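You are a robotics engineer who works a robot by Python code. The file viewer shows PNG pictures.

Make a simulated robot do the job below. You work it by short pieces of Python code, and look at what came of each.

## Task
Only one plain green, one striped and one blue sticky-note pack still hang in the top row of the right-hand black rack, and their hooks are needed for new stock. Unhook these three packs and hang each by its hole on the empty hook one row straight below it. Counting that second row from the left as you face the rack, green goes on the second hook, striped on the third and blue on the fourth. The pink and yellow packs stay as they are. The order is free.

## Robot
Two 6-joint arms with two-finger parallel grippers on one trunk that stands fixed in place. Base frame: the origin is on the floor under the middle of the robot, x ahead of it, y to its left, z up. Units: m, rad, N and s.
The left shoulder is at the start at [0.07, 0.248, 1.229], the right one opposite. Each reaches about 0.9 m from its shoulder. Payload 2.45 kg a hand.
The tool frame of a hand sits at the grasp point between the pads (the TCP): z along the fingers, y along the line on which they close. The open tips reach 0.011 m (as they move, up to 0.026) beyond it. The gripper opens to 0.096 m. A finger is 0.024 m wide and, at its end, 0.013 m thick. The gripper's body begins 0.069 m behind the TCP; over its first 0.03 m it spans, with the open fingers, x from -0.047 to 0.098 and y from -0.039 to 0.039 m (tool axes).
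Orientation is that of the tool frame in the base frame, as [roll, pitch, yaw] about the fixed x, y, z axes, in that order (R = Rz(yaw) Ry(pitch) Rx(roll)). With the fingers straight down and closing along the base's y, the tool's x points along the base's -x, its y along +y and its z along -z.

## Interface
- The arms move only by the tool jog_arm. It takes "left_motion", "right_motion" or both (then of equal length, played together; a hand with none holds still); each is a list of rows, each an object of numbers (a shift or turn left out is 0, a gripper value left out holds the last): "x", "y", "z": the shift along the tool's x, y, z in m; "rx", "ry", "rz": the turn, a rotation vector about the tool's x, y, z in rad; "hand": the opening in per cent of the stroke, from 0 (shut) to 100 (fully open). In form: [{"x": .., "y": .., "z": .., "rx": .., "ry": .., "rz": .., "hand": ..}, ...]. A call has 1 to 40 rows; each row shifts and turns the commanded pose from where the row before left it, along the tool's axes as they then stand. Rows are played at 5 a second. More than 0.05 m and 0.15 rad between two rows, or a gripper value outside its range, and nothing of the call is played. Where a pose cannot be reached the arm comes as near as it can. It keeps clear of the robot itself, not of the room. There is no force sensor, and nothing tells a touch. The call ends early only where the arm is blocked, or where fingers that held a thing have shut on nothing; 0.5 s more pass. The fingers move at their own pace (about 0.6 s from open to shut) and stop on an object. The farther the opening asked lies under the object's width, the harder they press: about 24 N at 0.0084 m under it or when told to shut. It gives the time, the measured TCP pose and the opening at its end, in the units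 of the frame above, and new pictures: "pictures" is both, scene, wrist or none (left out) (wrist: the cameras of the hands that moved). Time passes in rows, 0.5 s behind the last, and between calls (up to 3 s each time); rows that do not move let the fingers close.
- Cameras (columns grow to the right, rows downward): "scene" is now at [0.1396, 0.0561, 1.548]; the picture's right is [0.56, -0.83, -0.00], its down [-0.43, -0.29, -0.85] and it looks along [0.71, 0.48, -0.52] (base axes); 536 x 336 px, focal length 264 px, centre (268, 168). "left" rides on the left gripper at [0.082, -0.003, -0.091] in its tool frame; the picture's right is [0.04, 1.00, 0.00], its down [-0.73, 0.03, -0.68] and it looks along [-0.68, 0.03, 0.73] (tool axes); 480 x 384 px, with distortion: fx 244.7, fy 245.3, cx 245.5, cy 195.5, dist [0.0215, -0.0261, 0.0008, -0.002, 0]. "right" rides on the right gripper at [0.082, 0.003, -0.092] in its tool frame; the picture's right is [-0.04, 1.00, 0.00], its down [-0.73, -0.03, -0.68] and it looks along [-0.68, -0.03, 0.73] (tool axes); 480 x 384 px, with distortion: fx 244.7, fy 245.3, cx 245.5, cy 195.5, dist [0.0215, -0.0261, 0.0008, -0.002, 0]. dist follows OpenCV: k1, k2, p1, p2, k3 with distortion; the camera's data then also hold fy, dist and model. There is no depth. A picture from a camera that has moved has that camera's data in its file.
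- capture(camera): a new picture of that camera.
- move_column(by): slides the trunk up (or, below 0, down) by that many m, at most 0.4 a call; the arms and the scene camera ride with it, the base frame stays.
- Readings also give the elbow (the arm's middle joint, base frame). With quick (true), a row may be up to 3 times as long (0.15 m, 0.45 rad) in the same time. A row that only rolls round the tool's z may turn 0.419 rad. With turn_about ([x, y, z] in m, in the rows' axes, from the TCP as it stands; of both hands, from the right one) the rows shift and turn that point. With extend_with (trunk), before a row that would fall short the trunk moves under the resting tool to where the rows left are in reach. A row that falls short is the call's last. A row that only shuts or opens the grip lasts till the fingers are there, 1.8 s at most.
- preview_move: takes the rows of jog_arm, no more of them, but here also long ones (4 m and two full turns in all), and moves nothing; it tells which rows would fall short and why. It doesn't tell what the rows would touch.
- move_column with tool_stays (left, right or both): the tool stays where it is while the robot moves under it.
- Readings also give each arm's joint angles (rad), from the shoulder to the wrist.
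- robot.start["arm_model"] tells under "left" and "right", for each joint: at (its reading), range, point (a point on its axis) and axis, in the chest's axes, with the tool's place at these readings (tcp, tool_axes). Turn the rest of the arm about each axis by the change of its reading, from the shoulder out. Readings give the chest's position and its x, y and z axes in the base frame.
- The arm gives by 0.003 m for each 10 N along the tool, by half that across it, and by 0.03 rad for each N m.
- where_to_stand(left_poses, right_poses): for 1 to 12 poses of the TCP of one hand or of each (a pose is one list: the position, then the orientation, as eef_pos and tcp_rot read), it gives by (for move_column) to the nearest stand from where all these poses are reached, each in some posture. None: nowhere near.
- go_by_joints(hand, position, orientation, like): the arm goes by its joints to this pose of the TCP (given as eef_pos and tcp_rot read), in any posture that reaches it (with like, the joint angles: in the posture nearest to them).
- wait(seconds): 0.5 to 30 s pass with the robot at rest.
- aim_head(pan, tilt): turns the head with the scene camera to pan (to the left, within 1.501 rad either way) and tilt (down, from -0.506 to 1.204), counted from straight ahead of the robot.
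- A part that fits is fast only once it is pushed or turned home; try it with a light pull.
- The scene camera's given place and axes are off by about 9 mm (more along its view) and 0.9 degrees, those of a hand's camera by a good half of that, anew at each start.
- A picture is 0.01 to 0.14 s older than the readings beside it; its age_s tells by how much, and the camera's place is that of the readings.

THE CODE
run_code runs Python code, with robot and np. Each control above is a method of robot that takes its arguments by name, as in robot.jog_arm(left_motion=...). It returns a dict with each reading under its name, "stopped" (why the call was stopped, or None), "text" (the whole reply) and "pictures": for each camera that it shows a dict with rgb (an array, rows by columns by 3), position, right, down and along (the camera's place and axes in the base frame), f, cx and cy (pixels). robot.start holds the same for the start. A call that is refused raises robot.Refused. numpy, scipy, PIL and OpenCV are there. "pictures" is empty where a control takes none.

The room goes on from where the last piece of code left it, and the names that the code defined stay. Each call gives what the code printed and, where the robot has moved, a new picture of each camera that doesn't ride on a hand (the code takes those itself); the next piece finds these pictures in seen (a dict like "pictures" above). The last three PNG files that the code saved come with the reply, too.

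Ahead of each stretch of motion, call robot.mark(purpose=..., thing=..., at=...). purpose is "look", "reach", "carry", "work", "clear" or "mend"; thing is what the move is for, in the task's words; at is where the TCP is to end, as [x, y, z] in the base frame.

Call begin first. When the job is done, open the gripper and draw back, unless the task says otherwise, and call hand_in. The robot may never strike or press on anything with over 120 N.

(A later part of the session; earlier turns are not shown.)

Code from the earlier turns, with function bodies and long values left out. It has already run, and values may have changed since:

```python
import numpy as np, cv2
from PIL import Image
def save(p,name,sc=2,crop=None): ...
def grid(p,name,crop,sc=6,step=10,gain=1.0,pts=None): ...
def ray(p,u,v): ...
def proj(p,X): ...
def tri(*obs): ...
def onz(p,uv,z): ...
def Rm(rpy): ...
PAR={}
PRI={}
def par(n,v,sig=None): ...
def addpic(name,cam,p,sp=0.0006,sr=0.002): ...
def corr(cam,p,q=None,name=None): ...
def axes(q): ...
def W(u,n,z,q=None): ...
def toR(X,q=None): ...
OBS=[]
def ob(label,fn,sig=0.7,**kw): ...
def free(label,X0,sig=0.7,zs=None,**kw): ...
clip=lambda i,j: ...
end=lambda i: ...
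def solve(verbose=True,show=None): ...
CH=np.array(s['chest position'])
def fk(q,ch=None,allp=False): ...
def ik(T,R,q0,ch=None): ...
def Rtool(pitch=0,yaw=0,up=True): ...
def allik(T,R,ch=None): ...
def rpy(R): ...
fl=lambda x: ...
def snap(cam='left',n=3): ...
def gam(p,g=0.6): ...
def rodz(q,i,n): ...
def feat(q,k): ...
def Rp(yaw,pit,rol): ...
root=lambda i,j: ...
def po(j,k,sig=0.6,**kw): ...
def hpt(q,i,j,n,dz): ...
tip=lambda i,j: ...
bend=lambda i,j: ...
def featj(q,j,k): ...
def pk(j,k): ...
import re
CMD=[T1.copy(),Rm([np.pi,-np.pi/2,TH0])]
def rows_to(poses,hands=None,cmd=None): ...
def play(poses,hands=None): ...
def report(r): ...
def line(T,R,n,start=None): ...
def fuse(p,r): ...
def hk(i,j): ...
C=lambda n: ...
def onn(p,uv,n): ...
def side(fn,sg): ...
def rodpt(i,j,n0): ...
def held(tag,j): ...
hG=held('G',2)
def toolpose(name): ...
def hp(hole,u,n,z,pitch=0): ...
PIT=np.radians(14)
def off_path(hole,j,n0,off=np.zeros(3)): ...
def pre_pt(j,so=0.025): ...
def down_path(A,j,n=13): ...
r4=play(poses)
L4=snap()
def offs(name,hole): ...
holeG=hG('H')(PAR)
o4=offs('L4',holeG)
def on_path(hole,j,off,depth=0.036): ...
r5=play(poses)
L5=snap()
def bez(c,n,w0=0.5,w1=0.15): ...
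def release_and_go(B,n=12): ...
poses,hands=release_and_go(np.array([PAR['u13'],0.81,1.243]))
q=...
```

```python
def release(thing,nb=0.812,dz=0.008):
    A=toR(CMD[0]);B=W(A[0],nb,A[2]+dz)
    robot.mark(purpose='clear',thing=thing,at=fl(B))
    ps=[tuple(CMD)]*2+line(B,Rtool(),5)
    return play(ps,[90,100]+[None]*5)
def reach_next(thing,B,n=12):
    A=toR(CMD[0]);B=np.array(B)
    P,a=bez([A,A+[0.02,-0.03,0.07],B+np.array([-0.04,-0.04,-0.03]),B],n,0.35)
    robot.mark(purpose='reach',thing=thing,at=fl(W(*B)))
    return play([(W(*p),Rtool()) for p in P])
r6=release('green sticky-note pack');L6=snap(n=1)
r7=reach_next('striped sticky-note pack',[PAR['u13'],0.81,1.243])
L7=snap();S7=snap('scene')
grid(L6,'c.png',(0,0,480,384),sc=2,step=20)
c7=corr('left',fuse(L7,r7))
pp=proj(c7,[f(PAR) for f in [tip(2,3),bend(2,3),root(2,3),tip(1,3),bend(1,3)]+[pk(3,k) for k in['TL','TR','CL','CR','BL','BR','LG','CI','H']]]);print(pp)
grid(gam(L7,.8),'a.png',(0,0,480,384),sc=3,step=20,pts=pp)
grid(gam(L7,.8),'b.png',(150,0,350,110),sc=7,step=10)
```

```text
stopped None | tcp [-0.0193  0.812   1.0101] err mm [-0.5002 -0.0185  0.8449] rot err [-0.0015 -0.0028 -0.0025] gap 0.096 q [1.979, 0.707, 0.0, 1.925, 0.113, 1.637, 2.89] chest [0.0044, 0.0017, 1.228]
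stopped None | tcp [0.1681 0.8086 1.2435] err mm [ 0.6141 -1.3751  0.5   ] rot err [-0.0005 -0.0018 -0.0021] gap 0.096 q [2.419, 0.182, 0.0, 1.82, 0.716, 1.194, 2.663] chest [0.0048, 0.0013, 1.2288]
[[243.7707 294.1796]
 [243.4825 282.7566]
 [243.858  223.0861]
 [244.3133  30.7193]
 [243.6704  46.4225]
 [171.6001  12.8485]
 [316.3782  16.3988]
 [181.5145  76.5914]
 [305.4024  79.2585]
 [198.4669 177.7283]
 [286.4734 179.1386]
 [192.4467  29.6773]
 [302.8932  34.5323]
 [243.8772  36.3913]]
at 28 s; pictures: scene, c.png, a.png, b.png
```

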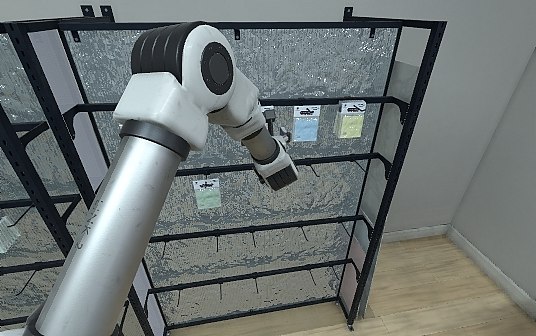

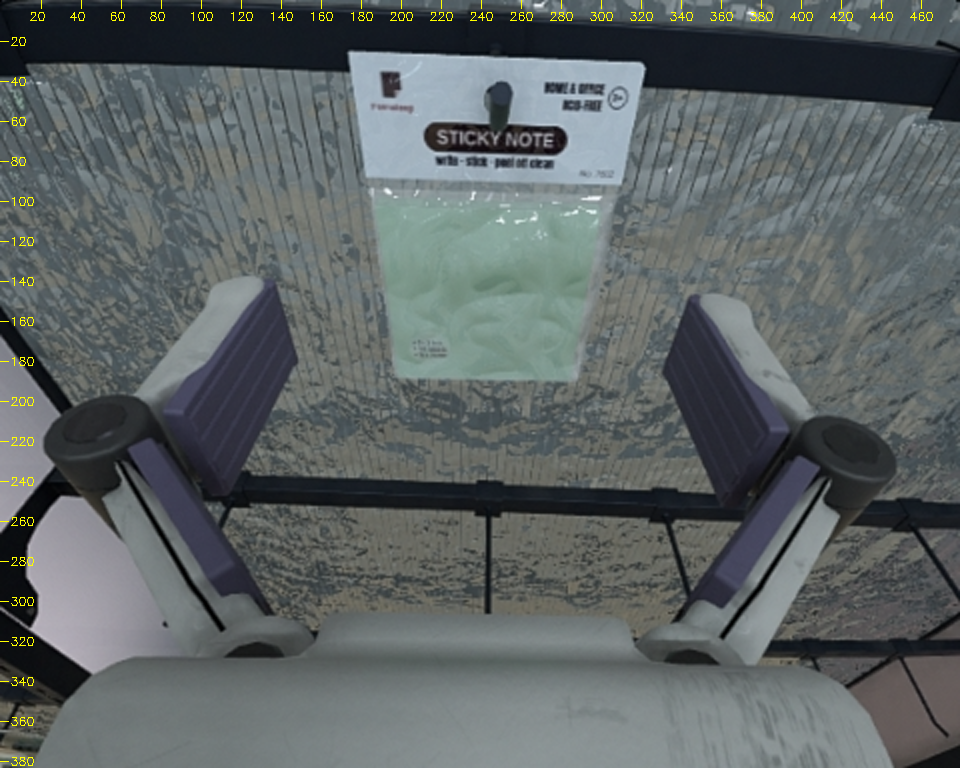

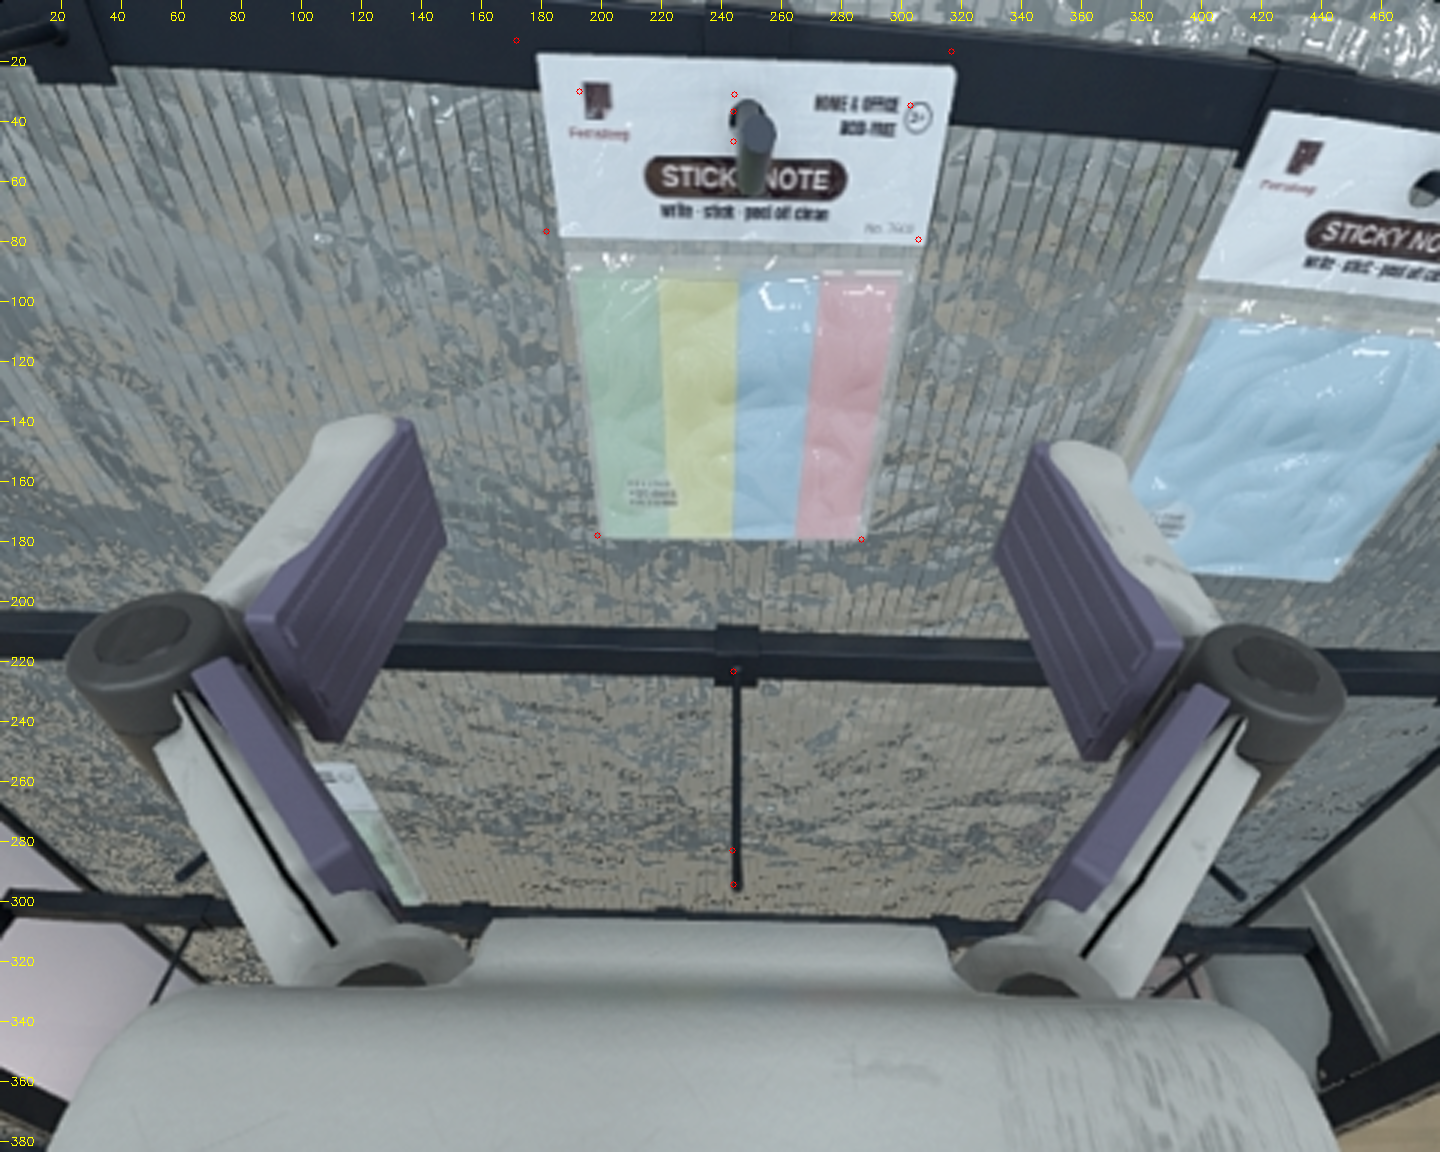

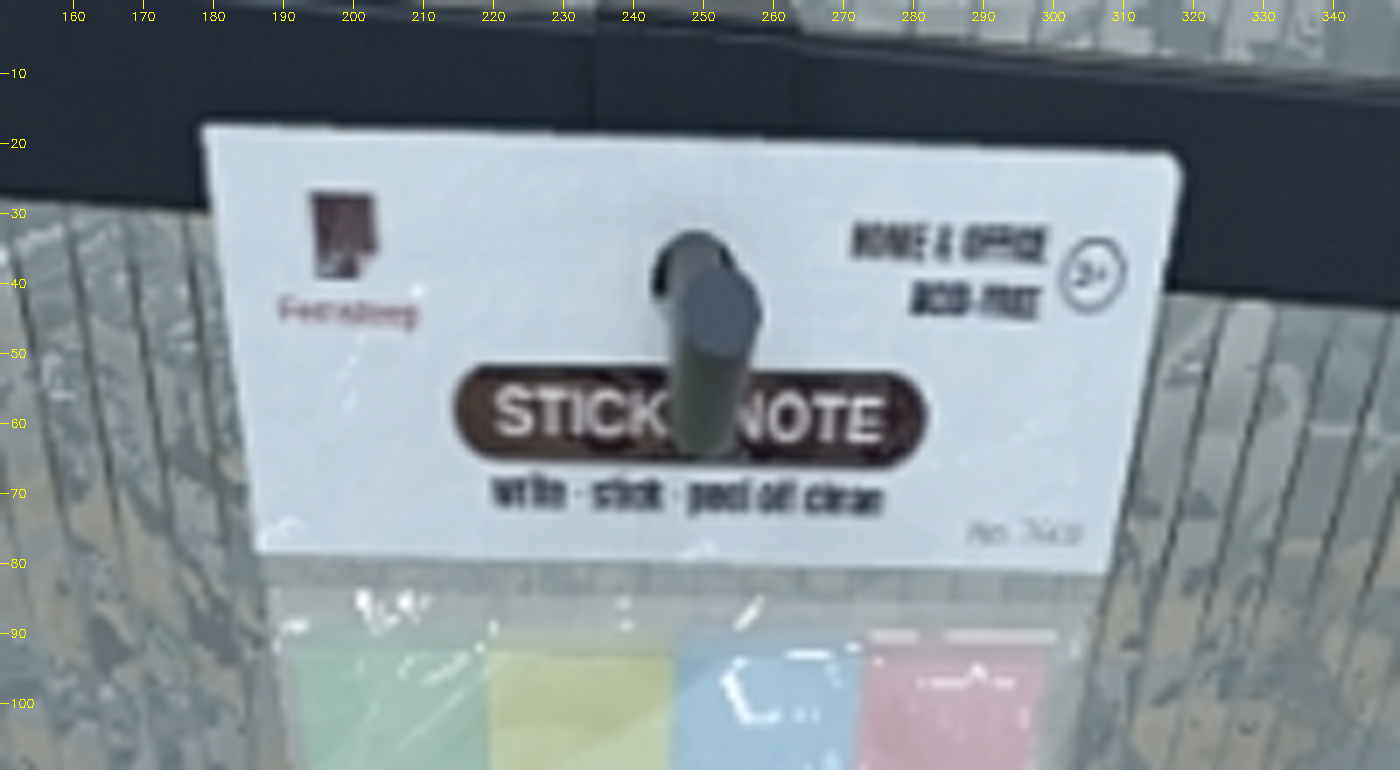

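```python
grid(gam(L7,.6),'a.png',(180,165,310,310),sc=7,step=10)
grid(gam(L7,.8),'b.png',(360,0,480,210),sc=5,step=10)
im=gam(L7,.6)
grid(im,'c1.png',(40,270,100,320),sc=10,step=10);grid(im,'c2.png',(385,270,445,320),sc=10,step=10);grid(im,'c3.png',(0,0,60,50),sc=10,step=10)
Image.fromarray(np.hstack([np.array(Image.open(f)) for f in['c1.png','c2.png','c3.png']])).save('c.png')
import os
for f in['c1.png','c2.png','c3.png']: os.remove(f)
```

```text
at 28 s; pictures: a.png, b.png, c.png
```

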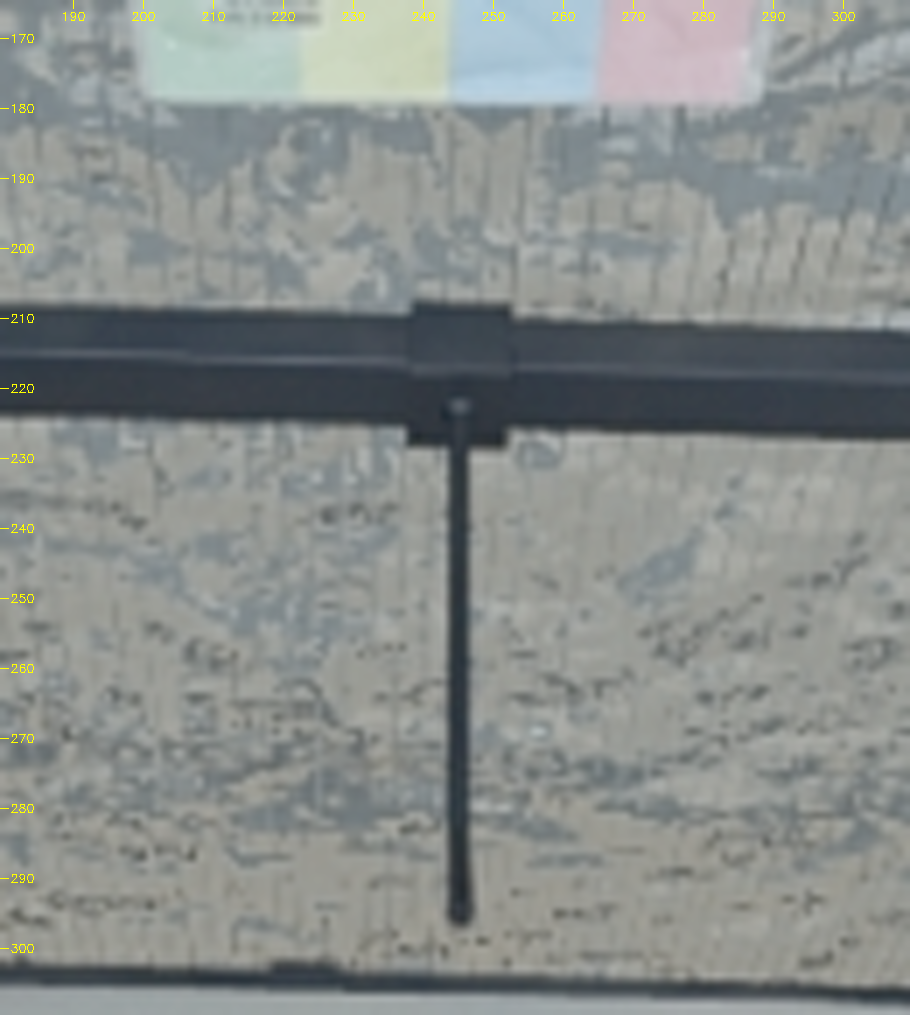

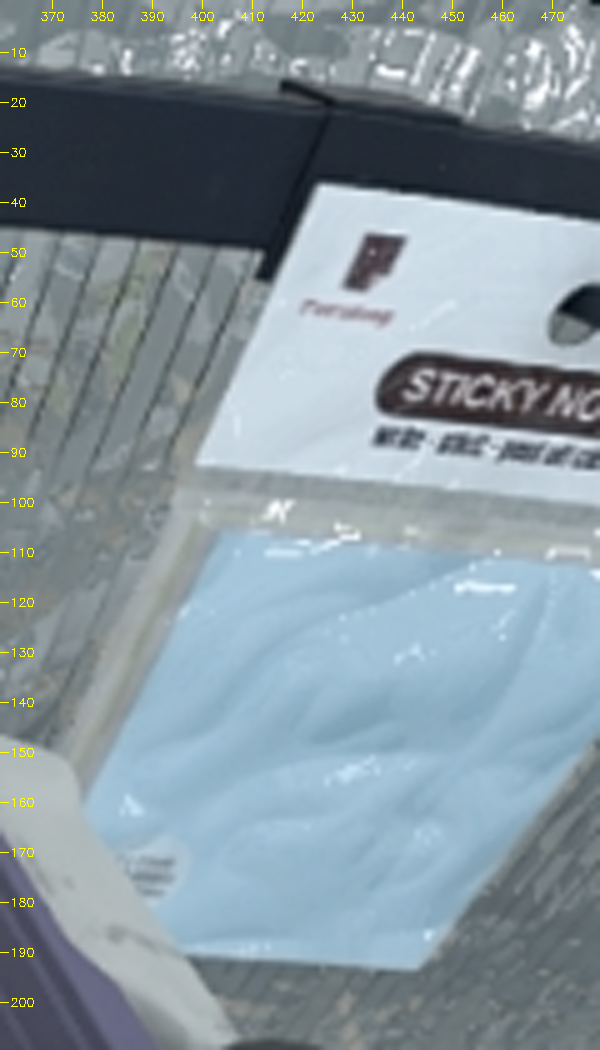

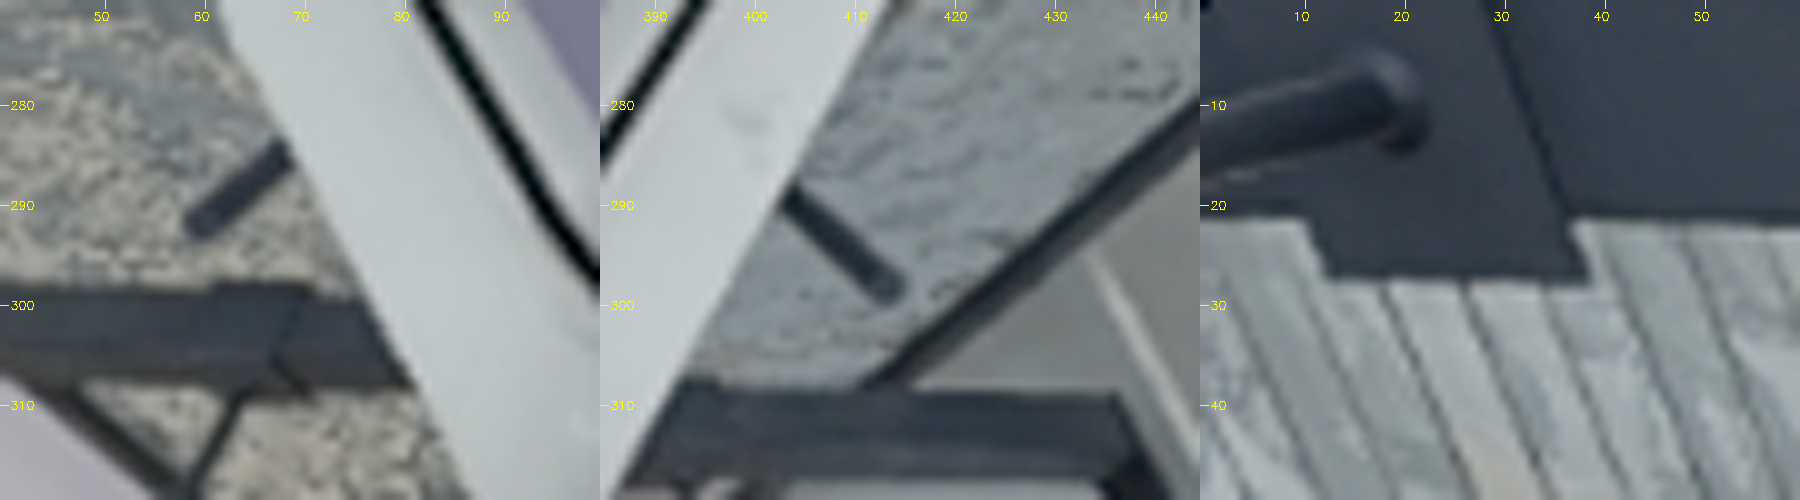

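```python
addpic('L7','left',fuse(L7,r7),0.0005,0.0015)
for k,uv,sg in [('TL',(178.3,17.3),.6),('TR',(319.3,21.4),.7),('CL',(186,78.3),.6),('CR',(307.5,81.3),.6),('LG',(198.8,33.2),.6),('CI',(305.5,38.7),.6),('H',(248.7,39),.7),('BL',(199.8,179),1),('BR',(288,179.5),1)]: po(3,k,sg,L7=uv)
for k,uv,sg in [('TL',(423,36),.6),('CL',(398.3,92.3),.6),('LG',(434.3,52),.6),('H',(475.5,62.4),1),('BR',(444.5,193.3),1)]: po(4,k,sg,L7=uv)
ob('t13',tip(1,3),.5,L7=(252.3,44));ob('tl',side(tip(1,3),-1),.4,L7=(246.4,43.8));ob('tr',side(tip(1,3),1),.4,L7=(258.2,44.2));ob('b13',bend(1,3),1,L7=(250,60))
ob('t23',tip(2,3),.5,L7=(245.2,295.2));ob('r23',root(2,3),L7=(245.1,223.3));ob('c23',clip(2,3),L7=(245.1,218.2));ob('t22',tip(2,2),.6,L7=(59.5,291.8));ob('t24',tip(2,4),.6,L7=(413.2,298.3));ob('r12',root(1,2),1,L7=(18,10.3));ob('c31',clip(3,1),1,L7=(66.3,303.7))
solve(show=['th','n','dz','dl1','dl2','z1','z2','u1','u2','p','rr','kw','kpw','kdrop'])
print(hk(1,3));print(hk(2,3))
for j in (2,3):
  for k in ['H','CL','CR','BL','BR']: print(j,k,toR(pk(j,k)(PAR)))
o7=offs('L7',holeG)
```

```text
cost 103.78889797270955 rms 0.4709713800366494
  big p4H L7 [ 1.8725 -1.2477]
th=0.7875±0.0021; nbar=0.9565±0.0015; ntip=0.8467±0.0026; nbend=0.8653±0.0026; dztip=0.0066±0.0008; dzbend=-0.0037±0.0008; z1=1.2888±0.0012; u11=-0.1700±1.0000; u12=-0.0052±0.0018; u13=0.1703±0.0019; u14=0.3154±0.0024; u15=0.5500±1.0000; z2=1.0508±0.0014; u21=-0.2130±0.0023; u22=-0.0158±0.0020; u23=0.1791±0.0020; u24=0.3655±0.0024; u25=0.5467±0.0031; pn2=0.9122±0.0019; pn3=0.8981±0.0014; pn4=0.8880±0.0022; kw=0.0871±0.0007; kpw=0.0829±0.0009; kdrop=0.0021±0.0004; nroot=0.9480±0.0014; dzroot=-0.0016±0.0009; pyaw2=-0.0336±0.0150; ppit2=-0.0185±0.0143; prol2=-0.0233±0.0033; pyaw3=0.0188±0.0134; ppit3=-0.0070±0.0126; prol3=-0.0222±0.0037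; pyaw4=-0.0520±0.0313; ppit4=0.0145±0.0199; prol4=-0.0082±0.0094; dl12=0.0062±0.0024; dl13=0.0139±0.0034; dl14=-0.0000±0.0080; dl21=0.0006±0.0024; dl22=0.0075±0.0023; dl23=0.0066±0.0023; dl24=0.0061±0.0024; dl25=0.0059±0.0028; psx2=1.0000±0.0001; psz2=1.0000±0.0001; psx3=0.9670±0.0090; psz3=0.9789±0.0106; psx4=0.9436±0.0185; psz4=0.9692±0.0150; rr=0.0023±0.0001
('tip', array([0.1708, 0.8328, 1.2943]), 'bend', array([0.1707, 0.8514, 1.2842]), 'root', array([0.1703, 0.948 , 1.2872]))
('tip', array([0.1794, 0.8401, 1.0575]), 'bend', array([0.1793, 0.8587, 1.0472]), 'root', array([0.1791, 0.948 , 1.0492]))
2 H [-0.0051  0.9122  1.285 ]
2 CL [-0.048   0.9132  1.2597]
2 CR [0.039  0.9103 1.2617]
2 BL [-0.0441  0.9068  1.1738]
2 BR [0.0387 0.9041 1.1757]
3 H [0.1705 0.8981 1.2833]
3 CL [0.1291 0.8972 1.2586]
3 CR [0.2132 0.8988 1.2604]
3 BL [0.133  0.892  1.1744]
3 BR [0.2132 0.8935 1.1762]
hole actual [0.1689 0.8081 1.2914] cmd [0.1695 0.8093 1.289 ] off mm [-0.5397 -1.1913  2.4883]
at 28 s; pictures: none, as the robot has not moved
```

```python
for k in list(PRI):
    if k.startswith('hp'): PRI[k]=(0,0.025)
    if k.startswith('hy'): PRI[k]=(0,0.01)
solve(show=['left','th','n','dz','dl1','dl2','z1','z2','u1','u2','p','rr','kw','kpw','kdrop','h'])
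for n in ['L0','L1','L2','L3','L4','L7']: print(n,[round(1000*PAR[f'{n}_{k}{i}'],1) for k in 'tr' for i in range(3)])
print(hk(1,2));print(hk(1,3));print(hk(2,3))
for j in (3,):
  for k in ['H','CL','CR','BL','BR']: print(j,k,toR(pk(j,k)(PAR)))
o7=offs('L7',holeG)
```

```text
cost 79.5292944017436 rms 0.44170174186802047
  big b13 L7 [-0.0143 -2.8352]
left_t0=0.0021±0.0002; left_r0=-0.0032±0.0017; left_t1=0.0066±0.0006; left_r1=-0.0000±0.0014; left_t2=0.0088±0.0010; left_r2=-0.0035±0.0017; th=0.7843±0.0022; nbar=0.9576±0.0015; ntip=0.8477±0.0026; nbend=0.8661±0.0026; dztip=0.0064±0.0011; dzbend=-0.0039±0.0010; z1=1.2894±0.0012; u11=-0.1700±1.0000; u12=-0.0079±0.0019; u13=0.1675±0.0020; u14=0.3164±0.0026; u15=0.5500±1.0000; z2=1.0499±0.0014; u21=-0.2177±0.0026; u22=-0.0190±0.0021; u23=0.1761±0.0021; u24=0.3621±0.0025; u25=0.5426±0.0034; pn2=0.9102±0.0019; pn3=0.8991±0.0013; pn4=0.8938±0.0025; kw=0.0861±0.0007; kpw=0.0821±0.0009; kdrop=0.0017±0.0004; nroot=0.9493±0.0014; dzroot=-0.0022±0.0009; pyaw2=-0.0314±0.0148; ppit2=-0.0164±0.0140; prol2=-0.0205±0.0033; pyaw3=0.0212±0.0136; ppit3=-0.0095±0.0126; prol3=-0.0181±0.0038; pyaw4=-0.0416±0.0300; ppit4=-0.0032±0.0184; prol4=0.0076±0.0097; dl12=0.0069±0.0024; hy12=0.0049±0.0023; hp12=0.0229±0.0114; dl13=0.0051±0.0035; hy13=0.0128±0.0049; hp13=-0.0368±0.0127; dl14=-0.0000±0.0080; hy14=0.0002±0.0099; hp14=-0.0765±0.0186; dl21=0.0007±0.0024; hy21=-0.0030±0.0090; hp21=-0.0042±0.0151; dl22=0.0079±0.0024; hy22=-0.0006±0.0034; hp22=0.0106±0.0121; dl23=0.0069±0.0024; hy23=0.0037±0.0061; hp23=0.0101±0.0140; dl24=0.0063±0.0025; hy24=0.0027±0.0087; hp24=0.0117±0.0148; dl25=0.0070±0.0031; hy25=0.0032±0.0099; hp25=0.0151±0.0198; psx2=1.0000±0.0001; psz2=1.0000±0.0001; psx3=0.9759±0.0094; psz3=0.9863±0.0106; psx4=0.9717±0.0182; psz4=0.9846±0.0146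; rr=0.0023±0.0001
L0 [-0.1, 0.3, -0.0, -1.3, -0.1, 0.3]
L1 [0.1, 0.5, -0.1, -0.9, -0.3, -0.9]
L2 [0.2, -0.2, 0.2, -0.3, -0.1, -0.3]
L3 [0.1, -0.1, 0.5, 0.9, 1.0, 1.3]
L4 [0.1, 0.3, 0.1, -0.4, 0.1, -0.0]
L7 [-0.7, -0.2, -0.6, 0.5, -0.6, -1.0]
('tip', array([-0.0074,  0.8408,  1.2982]), 'bend', array([-0.0075,  0.8592,  1.2876]), 'root', array([-0.0079,  0.9493,  1.2872]))
('tip', array([0.1689, 0.8426, 1.2918]), 'bend', array([0.1686, 0.861 , 1.2823]), 'root', array([0.1675, 0.9493, 1.2872]))
('tip', array([0.1765, 0.8408, 1.0573]), 'bend', array([0.1764, 0.8592, 1.0469]), 'root', array([0.1761, 0.9493, 1.0477]))
3 H [0.1682 0.8991 1.2827]
3 CL [0.1267 0.8979 1.2582]
3 CR [0.2106 0.8997 1.2597]
3 BL [0.1303 0.8925 1.1743]
3 BR [0.2103 0.8942 1.1757]
hole actual [0.1666 0.809  1.2907] cmd [0.1669 0.8099 1.289 ] off mm [-0.2567 -0.9103  1.769 ]
at 28 s; pictures: none, as the robot has not moved
```

```python
for k in list(PRI):
    if k.startswith('hp'): PRI[k]=(0,0.008);PAR[k]=0.
    if k.startswith('hy'): PRI[k]=(0,0.006)
for i in (1,2,3,4): par(f'sl{i}',0,0.02)
def hpt(q,i,j,n,dz):
    l=q['nroot']-n;u=q[f'u{i}{j}']
    return W(u+q.get(f'hy{i}{j}',0)*l-q[f'sl{i}']*dz,n,q[f'z{i}']+q[f'sl{i}']*u+dz+q.get(f'hp{i}{j}',0)*l,q)
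clip=lambda i,j:(lambda q:W(q[f'u{i}{j}'],q['nbar'],q[f'z{i}']+q[f'sl{i}']*q[f'u{i}{j}'],q))
root=lambda i,j:(lambda q:hpt(q,i,j,q['nroot'],q['dzroot']))
end=lambda i:(lambda q:W(q['uend'],q['nbar'],q[f'z{i}']+q[f'sl{i}']*q['uend'],q))
for a,o in enumerate(OBS):
    m=re.fullmatch(r'([cr])(\d)(\d)',o[0])
    if m: OBS[a]=(o[0],o[1],o[2],(clip if m[1]=='c' else root)(int(m[2]),int(m[3])),o[4])
    m=re.fullmatch(r'e(\d)',o[0])
    if m: OBS[a]=(o[0],o[1],o[2],end(int(m[1])),o[4])
solve(show=['left','th','n','dz','dl1','dl2','z1','z2','u1','u2','p','rr','kw','kpw','kdrop','hp1','hy1','sl'])
for n in ['L0','L1','L2','L3','L4','L7']: print(n,[round(1000*PAR[f'{n}_{k}{i}'],1) for k in 'tr' for i in range(3)])
print(hk(1,2));print(hk(1,3));print(hk(2,3))
for j in (3,):
  for k in ['H','CL','CR','BL','BR']: print(j,k,toR(pk(j,k)(PAR)))
holeG=hG('H')(PAR);print(holeG);o7=offs('L7',holeG)
```

```text
cost 47.34374316529269 rms 0.30106304596673034
left_t0=0.0023±0.0002; left_r0=-0.0023±0.0017; left_t1=0.0066±0.0005; left_r1=-0.0016±0.0014; left_t2=0.0087±0.0010; left_r2=-0.0012±0.0017; th=0.7851±0.0024; nbar=0.9576±0.0014; ntip=0.8461±0.0025; nbend=0.8640±0.0026; dztip=0.0076±0.0008; dzbend=-0.0025±0.0008; z1=1.2905±0.0012; u11=-0.1700±1.0000; u12=-0.0066±0.0021; u13=0.1693±0.0021; u14=0.3184±0.0026; u15=0.5500±1.0000; z2=1.0498±0.0014; u21=-0.2176±0.0027; u22=-0.0186±0.0022; u23=0.1765±0.0022; u24=0.3624±0.0026; u25=0.5427±0.0035; pn2=0.9068±0.0019; pn3=0.8993±0.0013; pn4=0.8947±0.0023; kw=0.0846±0.0007; kpw=0.0808±0.0009; kdrop=0.0015±0.0003; nroot=0.9496±0.0014; dzroot=-0.0028±0.0009; pyaw2=-0.0310±0.0146; ppit2=-0.0144±0.0139; prol2=-0.0173±0.0034; pyaw3=0.0272±0.0135; ppit3=-0.0155±0.0124; prol3=-0.0135±0.0038; pyaw4=-0.0442±0.0297; ppit4=-0.0089±0.0179; prol4=0.0137±0.0092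; dl12=0.0059±0.0024; hy12=0.0003±0.0022; hp12=0.0033±0.0058; dl13=0.0151±0.0033; hy13=0.0009±0.0035; hp13=-0.0021±0.0055; dl14=0.0000±0.0080; hy14=0.0001±0.0060; hp14=0.0011±0.0073; dl21=-0.0011±0.0024; dl22=0.0061±0.0023; dl23=0.0055±0.0023; dl24=0.0053±0.0024; dl25=0.0073±0.0028; psx2=1.0000±0.0001; psz2=1.0000±0.0001; psx3=0.9934±0.0092; psz3=0.9995±0.0105; psx4=0.9901±0.0178; psz4=1.0005±0.0147; rr=0.0022±0.0001; sl1=-0.0233±0.0026; sl2=0.0006±0.0031; sl3=-0.0236±0.0049; sl4=-0.0015±0.0078
L0 [-0.0, 0.2, -0.1, -0.4, 0.7, 0.2]
L1 [0.1, 0.4, 0.1, -0.3, 0.1, 0.1]
L2 [0.3, -0.2, -0.2, -0.4, -0.1, -0.1]
L3 [0.3, -0.0, 0.4, 0.7, 0.8, 0.7]
L4 [-0.2, 0.2, 0.1, -0.2, -0.4, -0.3]
L7 [-0.5, -0.1, -0.2, -0.0, -0.8, -0.4]
('tip', array([-0.0064,  0.8402,  1.2986]), 'bend', array([-0.0067,  0.8581,  1.2884]), 'root', array([-0.0067,  0.9496,  1.2878]))
('tip', array([0.1696, 0.8309, 1.2939]), 'bend', array([0.1694, 0.8489, 1.2838]), 'root', array([0.1693, 0.9496, 1.2837]))
('tip', array([0.1767, 0.8406, 1.0574]), 'bend', array([0.1766, 0.8586, 1.0473]), 'root', array([0.1765, 0.9496, 1.047 ]))
3 H [0.1693 0.8993 1.2823]
3 CL [0.1277 0.8978 1.258 ]
3 CR [0.2117 0.9001 1.2592]
3 BL [0.1309 0.892  1.1743]
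3 BR [0.2111 0.8942 1.1754]
[ 0.046   0.0009 -0.001 ]
hole actual [0.1677 0.8084 1.2904] cmd [0.1677 0.8091 1.289 ] off mm [-0.0288 -0.7757  1.359 ]
at 28 s; pictures: none, as the robot has not moved
```

```python
def grip(thing,T):
    robot.mark(purpose='reach',thing=thing,at=fl(T))
    ps=line(T,Rtool(),6)
    return play(ps+[ps[-1]]*4,[None]*6+[96,88,82,74])
r8=grip('striped sticky-note pack',W(0.1698,0.8982,1.236))
L8=snap()
c8=corr('left',fuse(L8,r8))
pp=proj(c8,[f(PAR) for f in [tip(1,3),bend(1,3),root(2,3),root(2,2),root(2,4)]]);print(pp)
grid(gam(L8,.7),'a.png',(0,0,480,384),sc=3,step=20,pts=pp)
grid(gam(L8,.8),'b.png',(80,0,410,150),sc=4,step=10)
grid(gam(L8,.7),'c.png',(210,45,310,185),sc=8,step=10)
```

```text
stopped None | tcp [0.1701 0.899  1.2356] err mm [ 0.2699  0.7964 -0.4   ] rot err [-0.0027  0.0015 -0.0024] gap 0.0838 q [2.274, 0.283, 0.0, 1.491, 0.658, 1.037, 2.555] chest [0.0052, 0.0015, 1.2288]
[[242.3252 155.2343]
 [240.0268 146.7358]
 [242.0621 280.5656]
 [ 66.2033 277.1928]
 [402.0551 284.0398]]
at 31 s; pictures: scene, a.png, b.png, c.png
```

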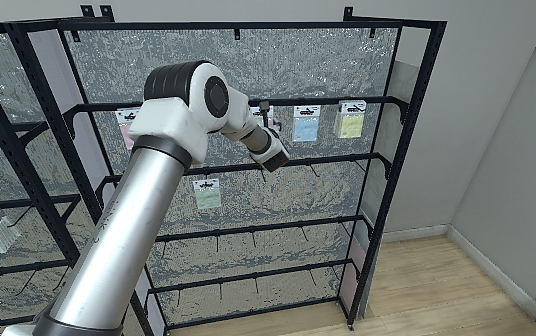

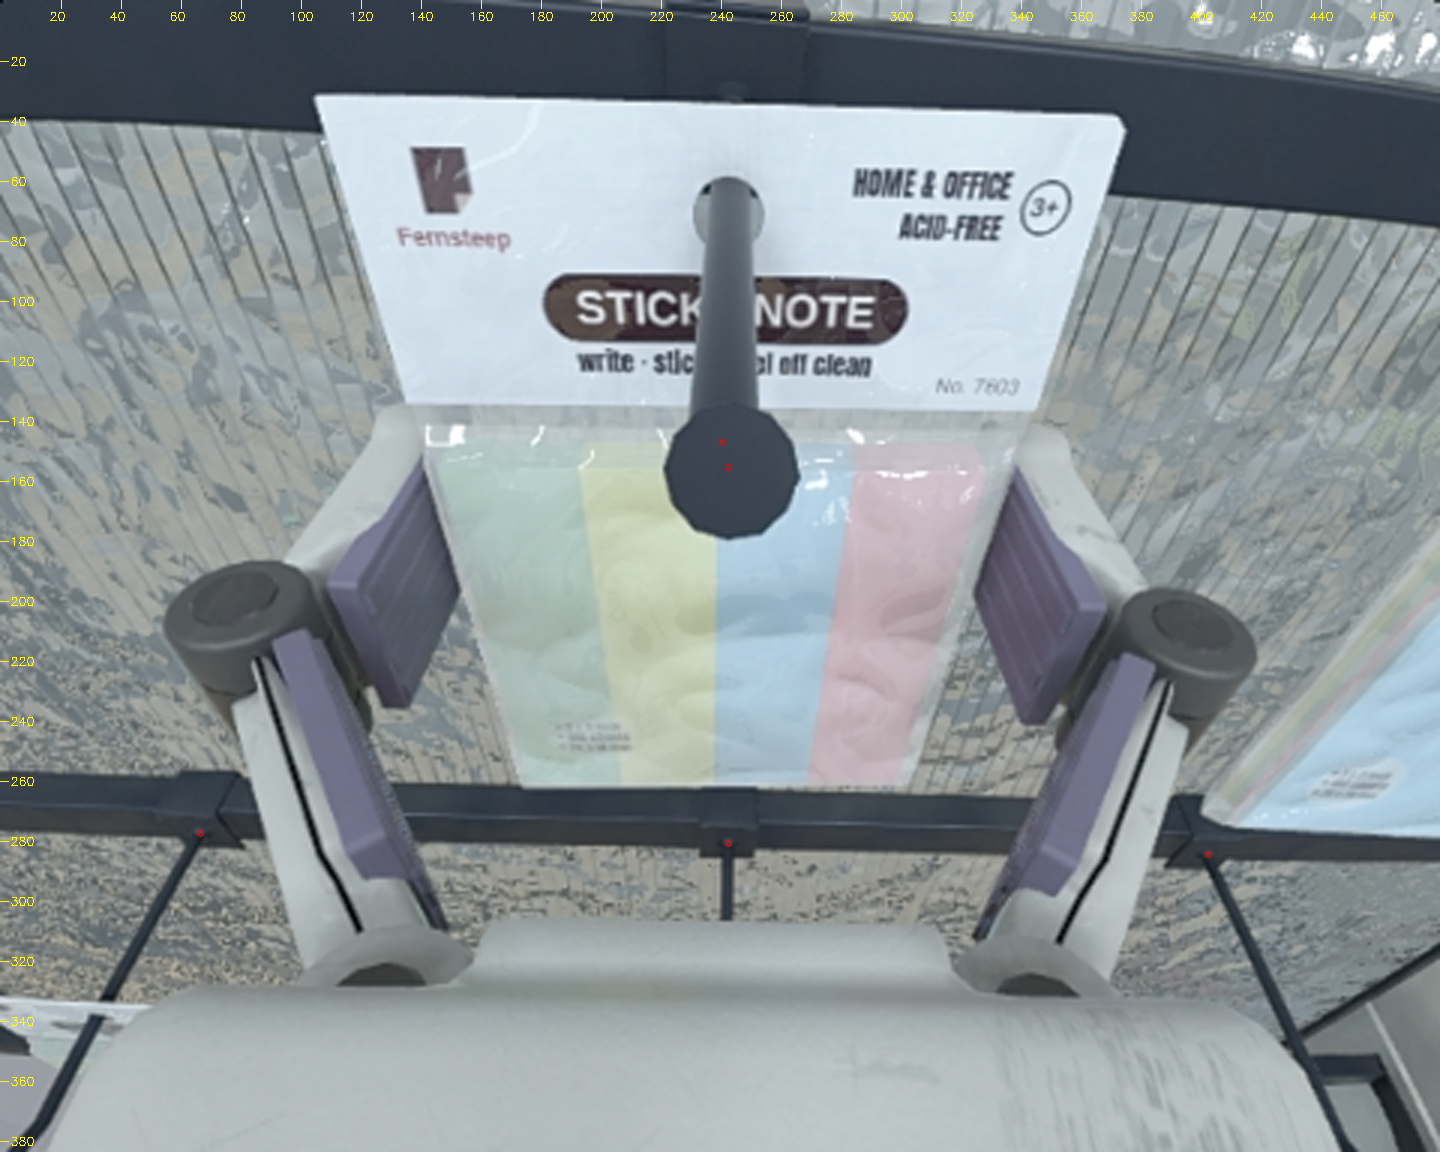

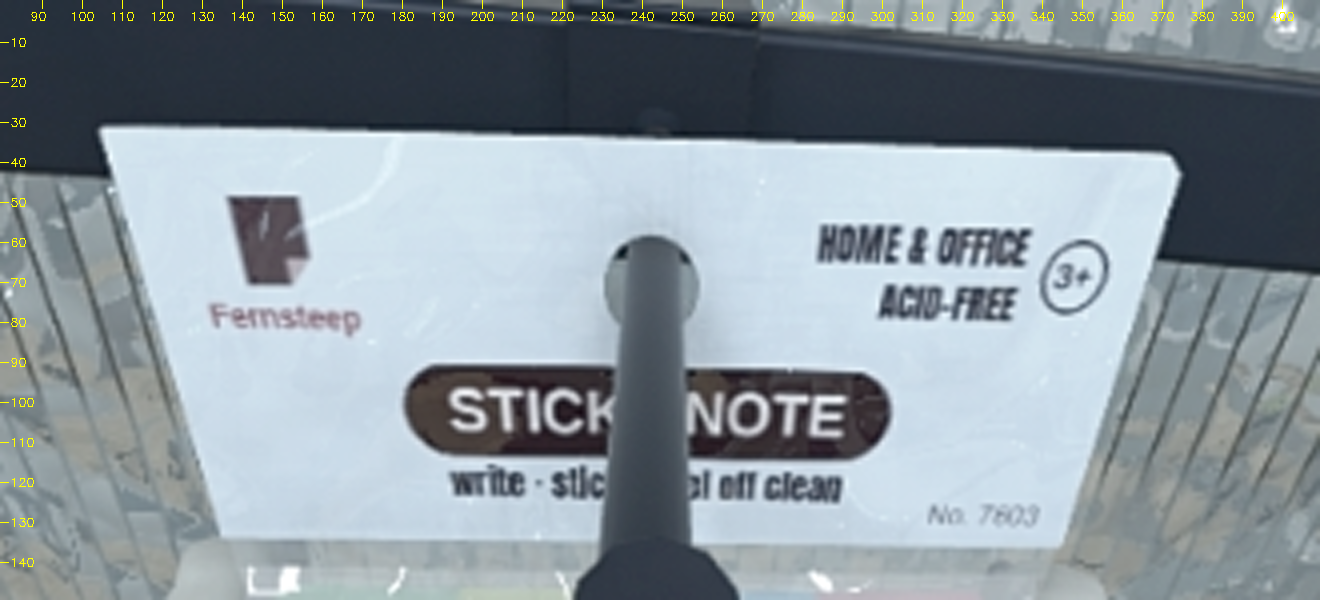

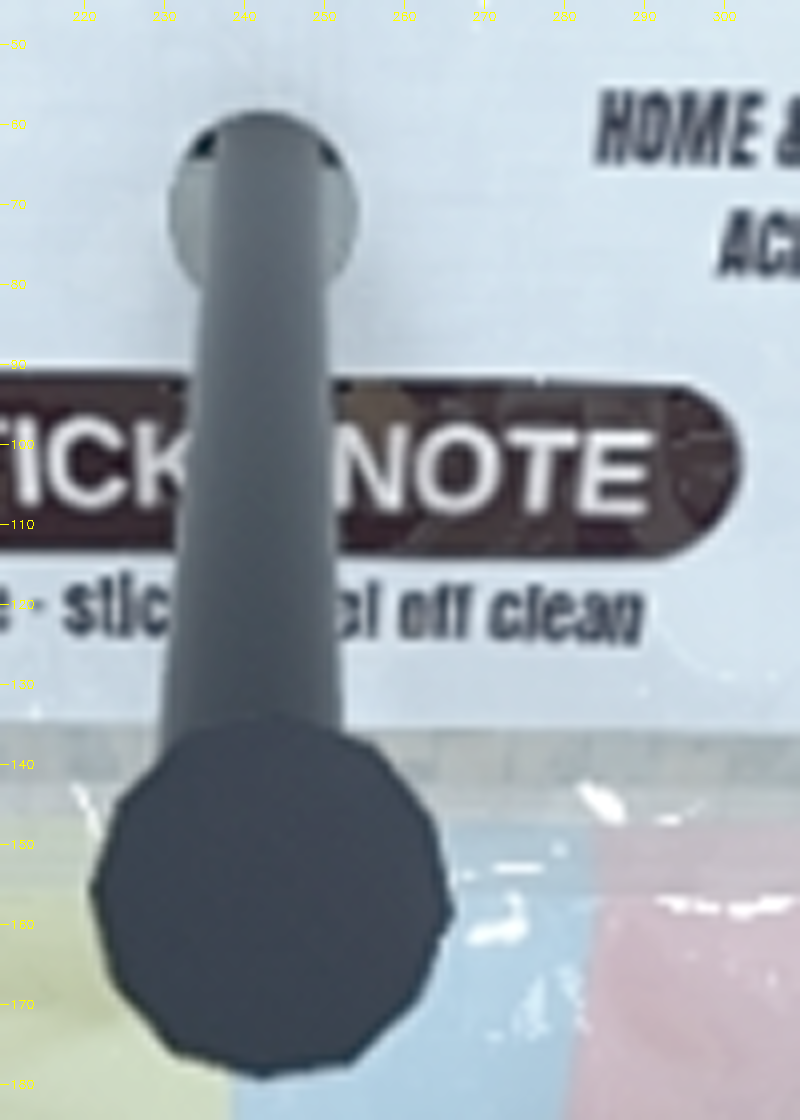

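```python
addpic('L8','left',fuse(L8,r8),0.0005,0.0015)
ob('t13',tip(1,3),0.5,L8=(243.4,156.5));ob('tl',side(tip(1,3),-1),0.4,L8=(220.8,155.7));ob('tr',side(tip(1,3),1),0.4,L8=(266.0,157.3))
for n0,l,r_ in [(0.897,(235.8,69.7),(249.6,70.3)),(0.86,(229.8,129.6),(252.2,130.4))]:
    f=rodpt(1,3,n0);ob('rl',side(f,-1),0.4,L8=l);ob('rr',side(f,1),0.4,L8=r_)
ob('r23',root(2,3),1,L8=(242.2,280.7));ob('r22',root(2,2),1,L8=(66,277));ob('r24',root(2,4),1,L8=(401.5,284))
hS=held('S',3)
for k,uv,sg in [('TL',(104.2,31),.6),('TR',(376.3,37.8),.8),('CL',(134.8,134),.6),('CR',(344.7,136.3),.6),('LG',(146.8,59.8),.6),('CI',(347.9,68.6),.6),('H',(242.3,71.2),.4),('HL',(230.3,70.9),.4),('HR',(254.4,71.5),.4),('BL',(172.7,262),1),('BR',(302,261.5),1)]: ob('held'+k,hS(k),sg,LT=uv)
solve(show=['th','dl1','gS','rr','kR'])
holeS=hS('H')(PAR);o8=offs('L8',holeS);print(hk(1,3));print(hk(2,3))
DC=0.14
n0=toR(CMD[0]+CMD[1]@holeS)[1]
P1=off_path(holeS,3,n0,-0.5*o8)
B,d=pre_pt(3);B=B+[0,0,DC-0.0005];A=P1[-1]
P2,a=bez([A,A+[0,-0.04,0.012],B+[0,-0.015,0.04],B],7,0.5,0.3)
poses=[hp(holeS,*p) for p in P1]+[hp(holeS,*p,PIT*x) for p,x in zip(P2,a)]
print(P1,P2)
print(robot.preview_move(left_motion=rows_to(poses))['text'])
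q=np.array(r8['left_joint angles'])
for T,R in on_path(holeS,3,np.zeros(3))[::2]+[(W(0.177,0.812,1.01),Rtool()),(W(0.318,0.81,1.24),Rtool()),(W(0.318,0.895,1.233),Rtool()),hp(holeS,0.3625,0.86,1.047,PIT),(W(0.3625,0.895,1.0),Rtool()),(W(0.3625,0.75,1.0),Rtool())]:
    q,e=ik(T,R,q,CH-[0,0,DC]);print(toR(T),q,round(e,4))
```

```text
cost 51.51475371754971 rms 0.3077748308474012
th=0.7851±0.0023; dl12=0.0060±0.0024; dl13=0.0152±0.0024; dl14=-0.0000±0.0080; rr=0.0022±0.0000; kR=0.0041±0.0001; gSx=0.0457±0.0006; gSy=-0.0007±0.0002; gSz=0.0001±0.0010; gSyaw=0.0278±0.0072; gSpit=-0.0168±0.0094; gSrol=-0.0120±0.0030
hole actual [0.1694 0.8998 1.2818] cmd [0.1691 0.8983 1.2817] off mm [0.254  1.4603 0.0768]
('tip', array([0.1697, 0.831 , 1.2938]), 'bend', array([0.1695, 0.8489, 1.2837]), 'root', array([0.1695, 0.9497, 1.2835]))
('tip', array([0.1767, 0.8407, 1.0573]), 'bend', array([0.1767, 0.8587, 1.0472]), 'root', array([0.1766, 0.9497, 1.0469]))
[[0.1694 0.8953 1.283 ]
 [0.1694 0.8816 1.2836]
 [0.1694 0.8679 1.2836]
 [0.1694 0.8542 1.2836]
 [0.1694 0.8472 1.2846]
 [0.1694 0.8412 1.2876]
 [0.1695 0.8351 1.291 ]
 [0.1696 0.8282 1.2949]
 [0.1697 0.8195 1.2998]] [[0.17   0.8089 1.3013]
 [0.1716 0.7981 1.2897]
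 [0.1737 0.7995 1.2686]
 [0.1753 0.8053 1.2472]
 [0.1763 0.8117 1.2286]
 [0.1767 0.8166 1.2153]
 [0.1767 0.8189 1.2091]]
every row is in reach
[0.1774 0.8138 1.0218] [2.3092 0.1735 0.     1.7413 0.8332 0.9838 2.6373] 0.0
[0.1774 0.8278 1.014 ] [2.2762 0.1936 0.     1.693  0.819  0.9708 2.6257] 0.0
[0.1774 0.8408 1.0066] [2.2448 0.2106 0.     1.6456 0.8076 0.956  2.6149] 0.0
[0.1774 0.8599 1.0022] [2.1889 0.2292 0.     1.5798 0.7519 0.9932 2.6357] 0.0
[0.1774 0.8831 1.0013] [2.1067 0.2476 0.     1.4882 0.6636 1.0794 2.6782] 0.0
[0.1774 0.8945 1.0007] [2.0622 0.2562 0.     1.4335 0.6248 1.1178 2.6949] 0.0
[0.177 0.812 1.01 ] [2.1811 0.1584 0.     1.742  0.6849 1.2839 2.8006] 0.0
[0.318 0.81  1.24 ] [ 2.368  -0.0884  0.      1.2109  1.2798  0.8958  2.1132] 0.0
[0.318 0.895 1.233] [2.1541 0.0239 0.     0.8076 1.3311 0.7938 1.8881] 0.0
[0.3632 0.8488 1.0027] [ 1.9149 -0.0767  0.      0.8909  1.4234  0.8259  2.0943] 0.0
[0.3625 0.895  1.    ] [ 1.6822 -0.0255  0.      0.5426  1.1948  0.8933  2.1371] 0.0
[0.3625 0.75   1.    ] [ 2.0009 -0.2437  0.      1.2806  1.1767  1.1459  2.5478] 0.0
at 31 s; pictures: scene
```

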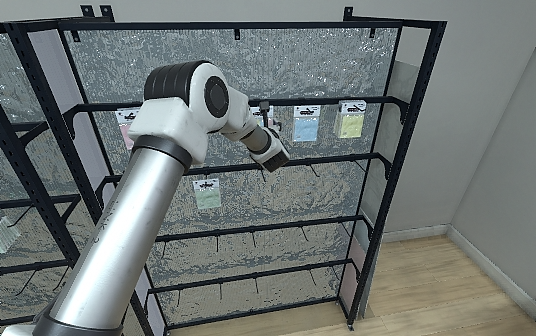

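```python
robot.mark(purpose='carry',thing='striped sticky-note pack',at=fl(poses[-1][0]-[0,0,DC]))
r9=play(poses)
if r9['stopped'] is None and r9['left_finger_gap']>0.08:
    r9=robot.move_column(by=-DC);CMD[0]=CMD[0]-[0,0,DC];report(r9)
L9=snap()
c9=corr('left',fuse(L9,r9))
pp=proj(c9,[tip(2,3)(PAR),bend(2,3)(PAR),root(2,3)(PAR)]);print(pp)
grid(L9,'a.png',(0,0,480,384),sc=3,step=20)
grid(gam(L9,.6),'b.png',(200,0,300,110),sc=10,step=10)
```

```text
stopped None | tcp [0.1768 0.8086 1.1651] err mm [-0.5827  0.8315  0.3325] rot err [ 0.0005 -0.0005  0.0003] gap 0.0838 q [2.339, 0.164, 0.0, 1.78, 0.84, 0.995, 2.646] chest [0.0049, 0.0011, 1.2288]
stopped None | tcp [0.1754 0.8072 1.0244] err mm [-2.0673 -0.5124 -0.3675] rot err [ 0.0003 -0.0005 -0.0002] gap 0.0838 q [2.339, 0.164, 0.0, 1.78, 0.84, 0.995, 2.648] chest [0.0043, 0.0005, 1.088]
[[246.7444  68.7489]
 [246.1848  68.5452]
 [247.1703  -2.6463]]
at 37 s; pictures: scene, a.png, b.png
```

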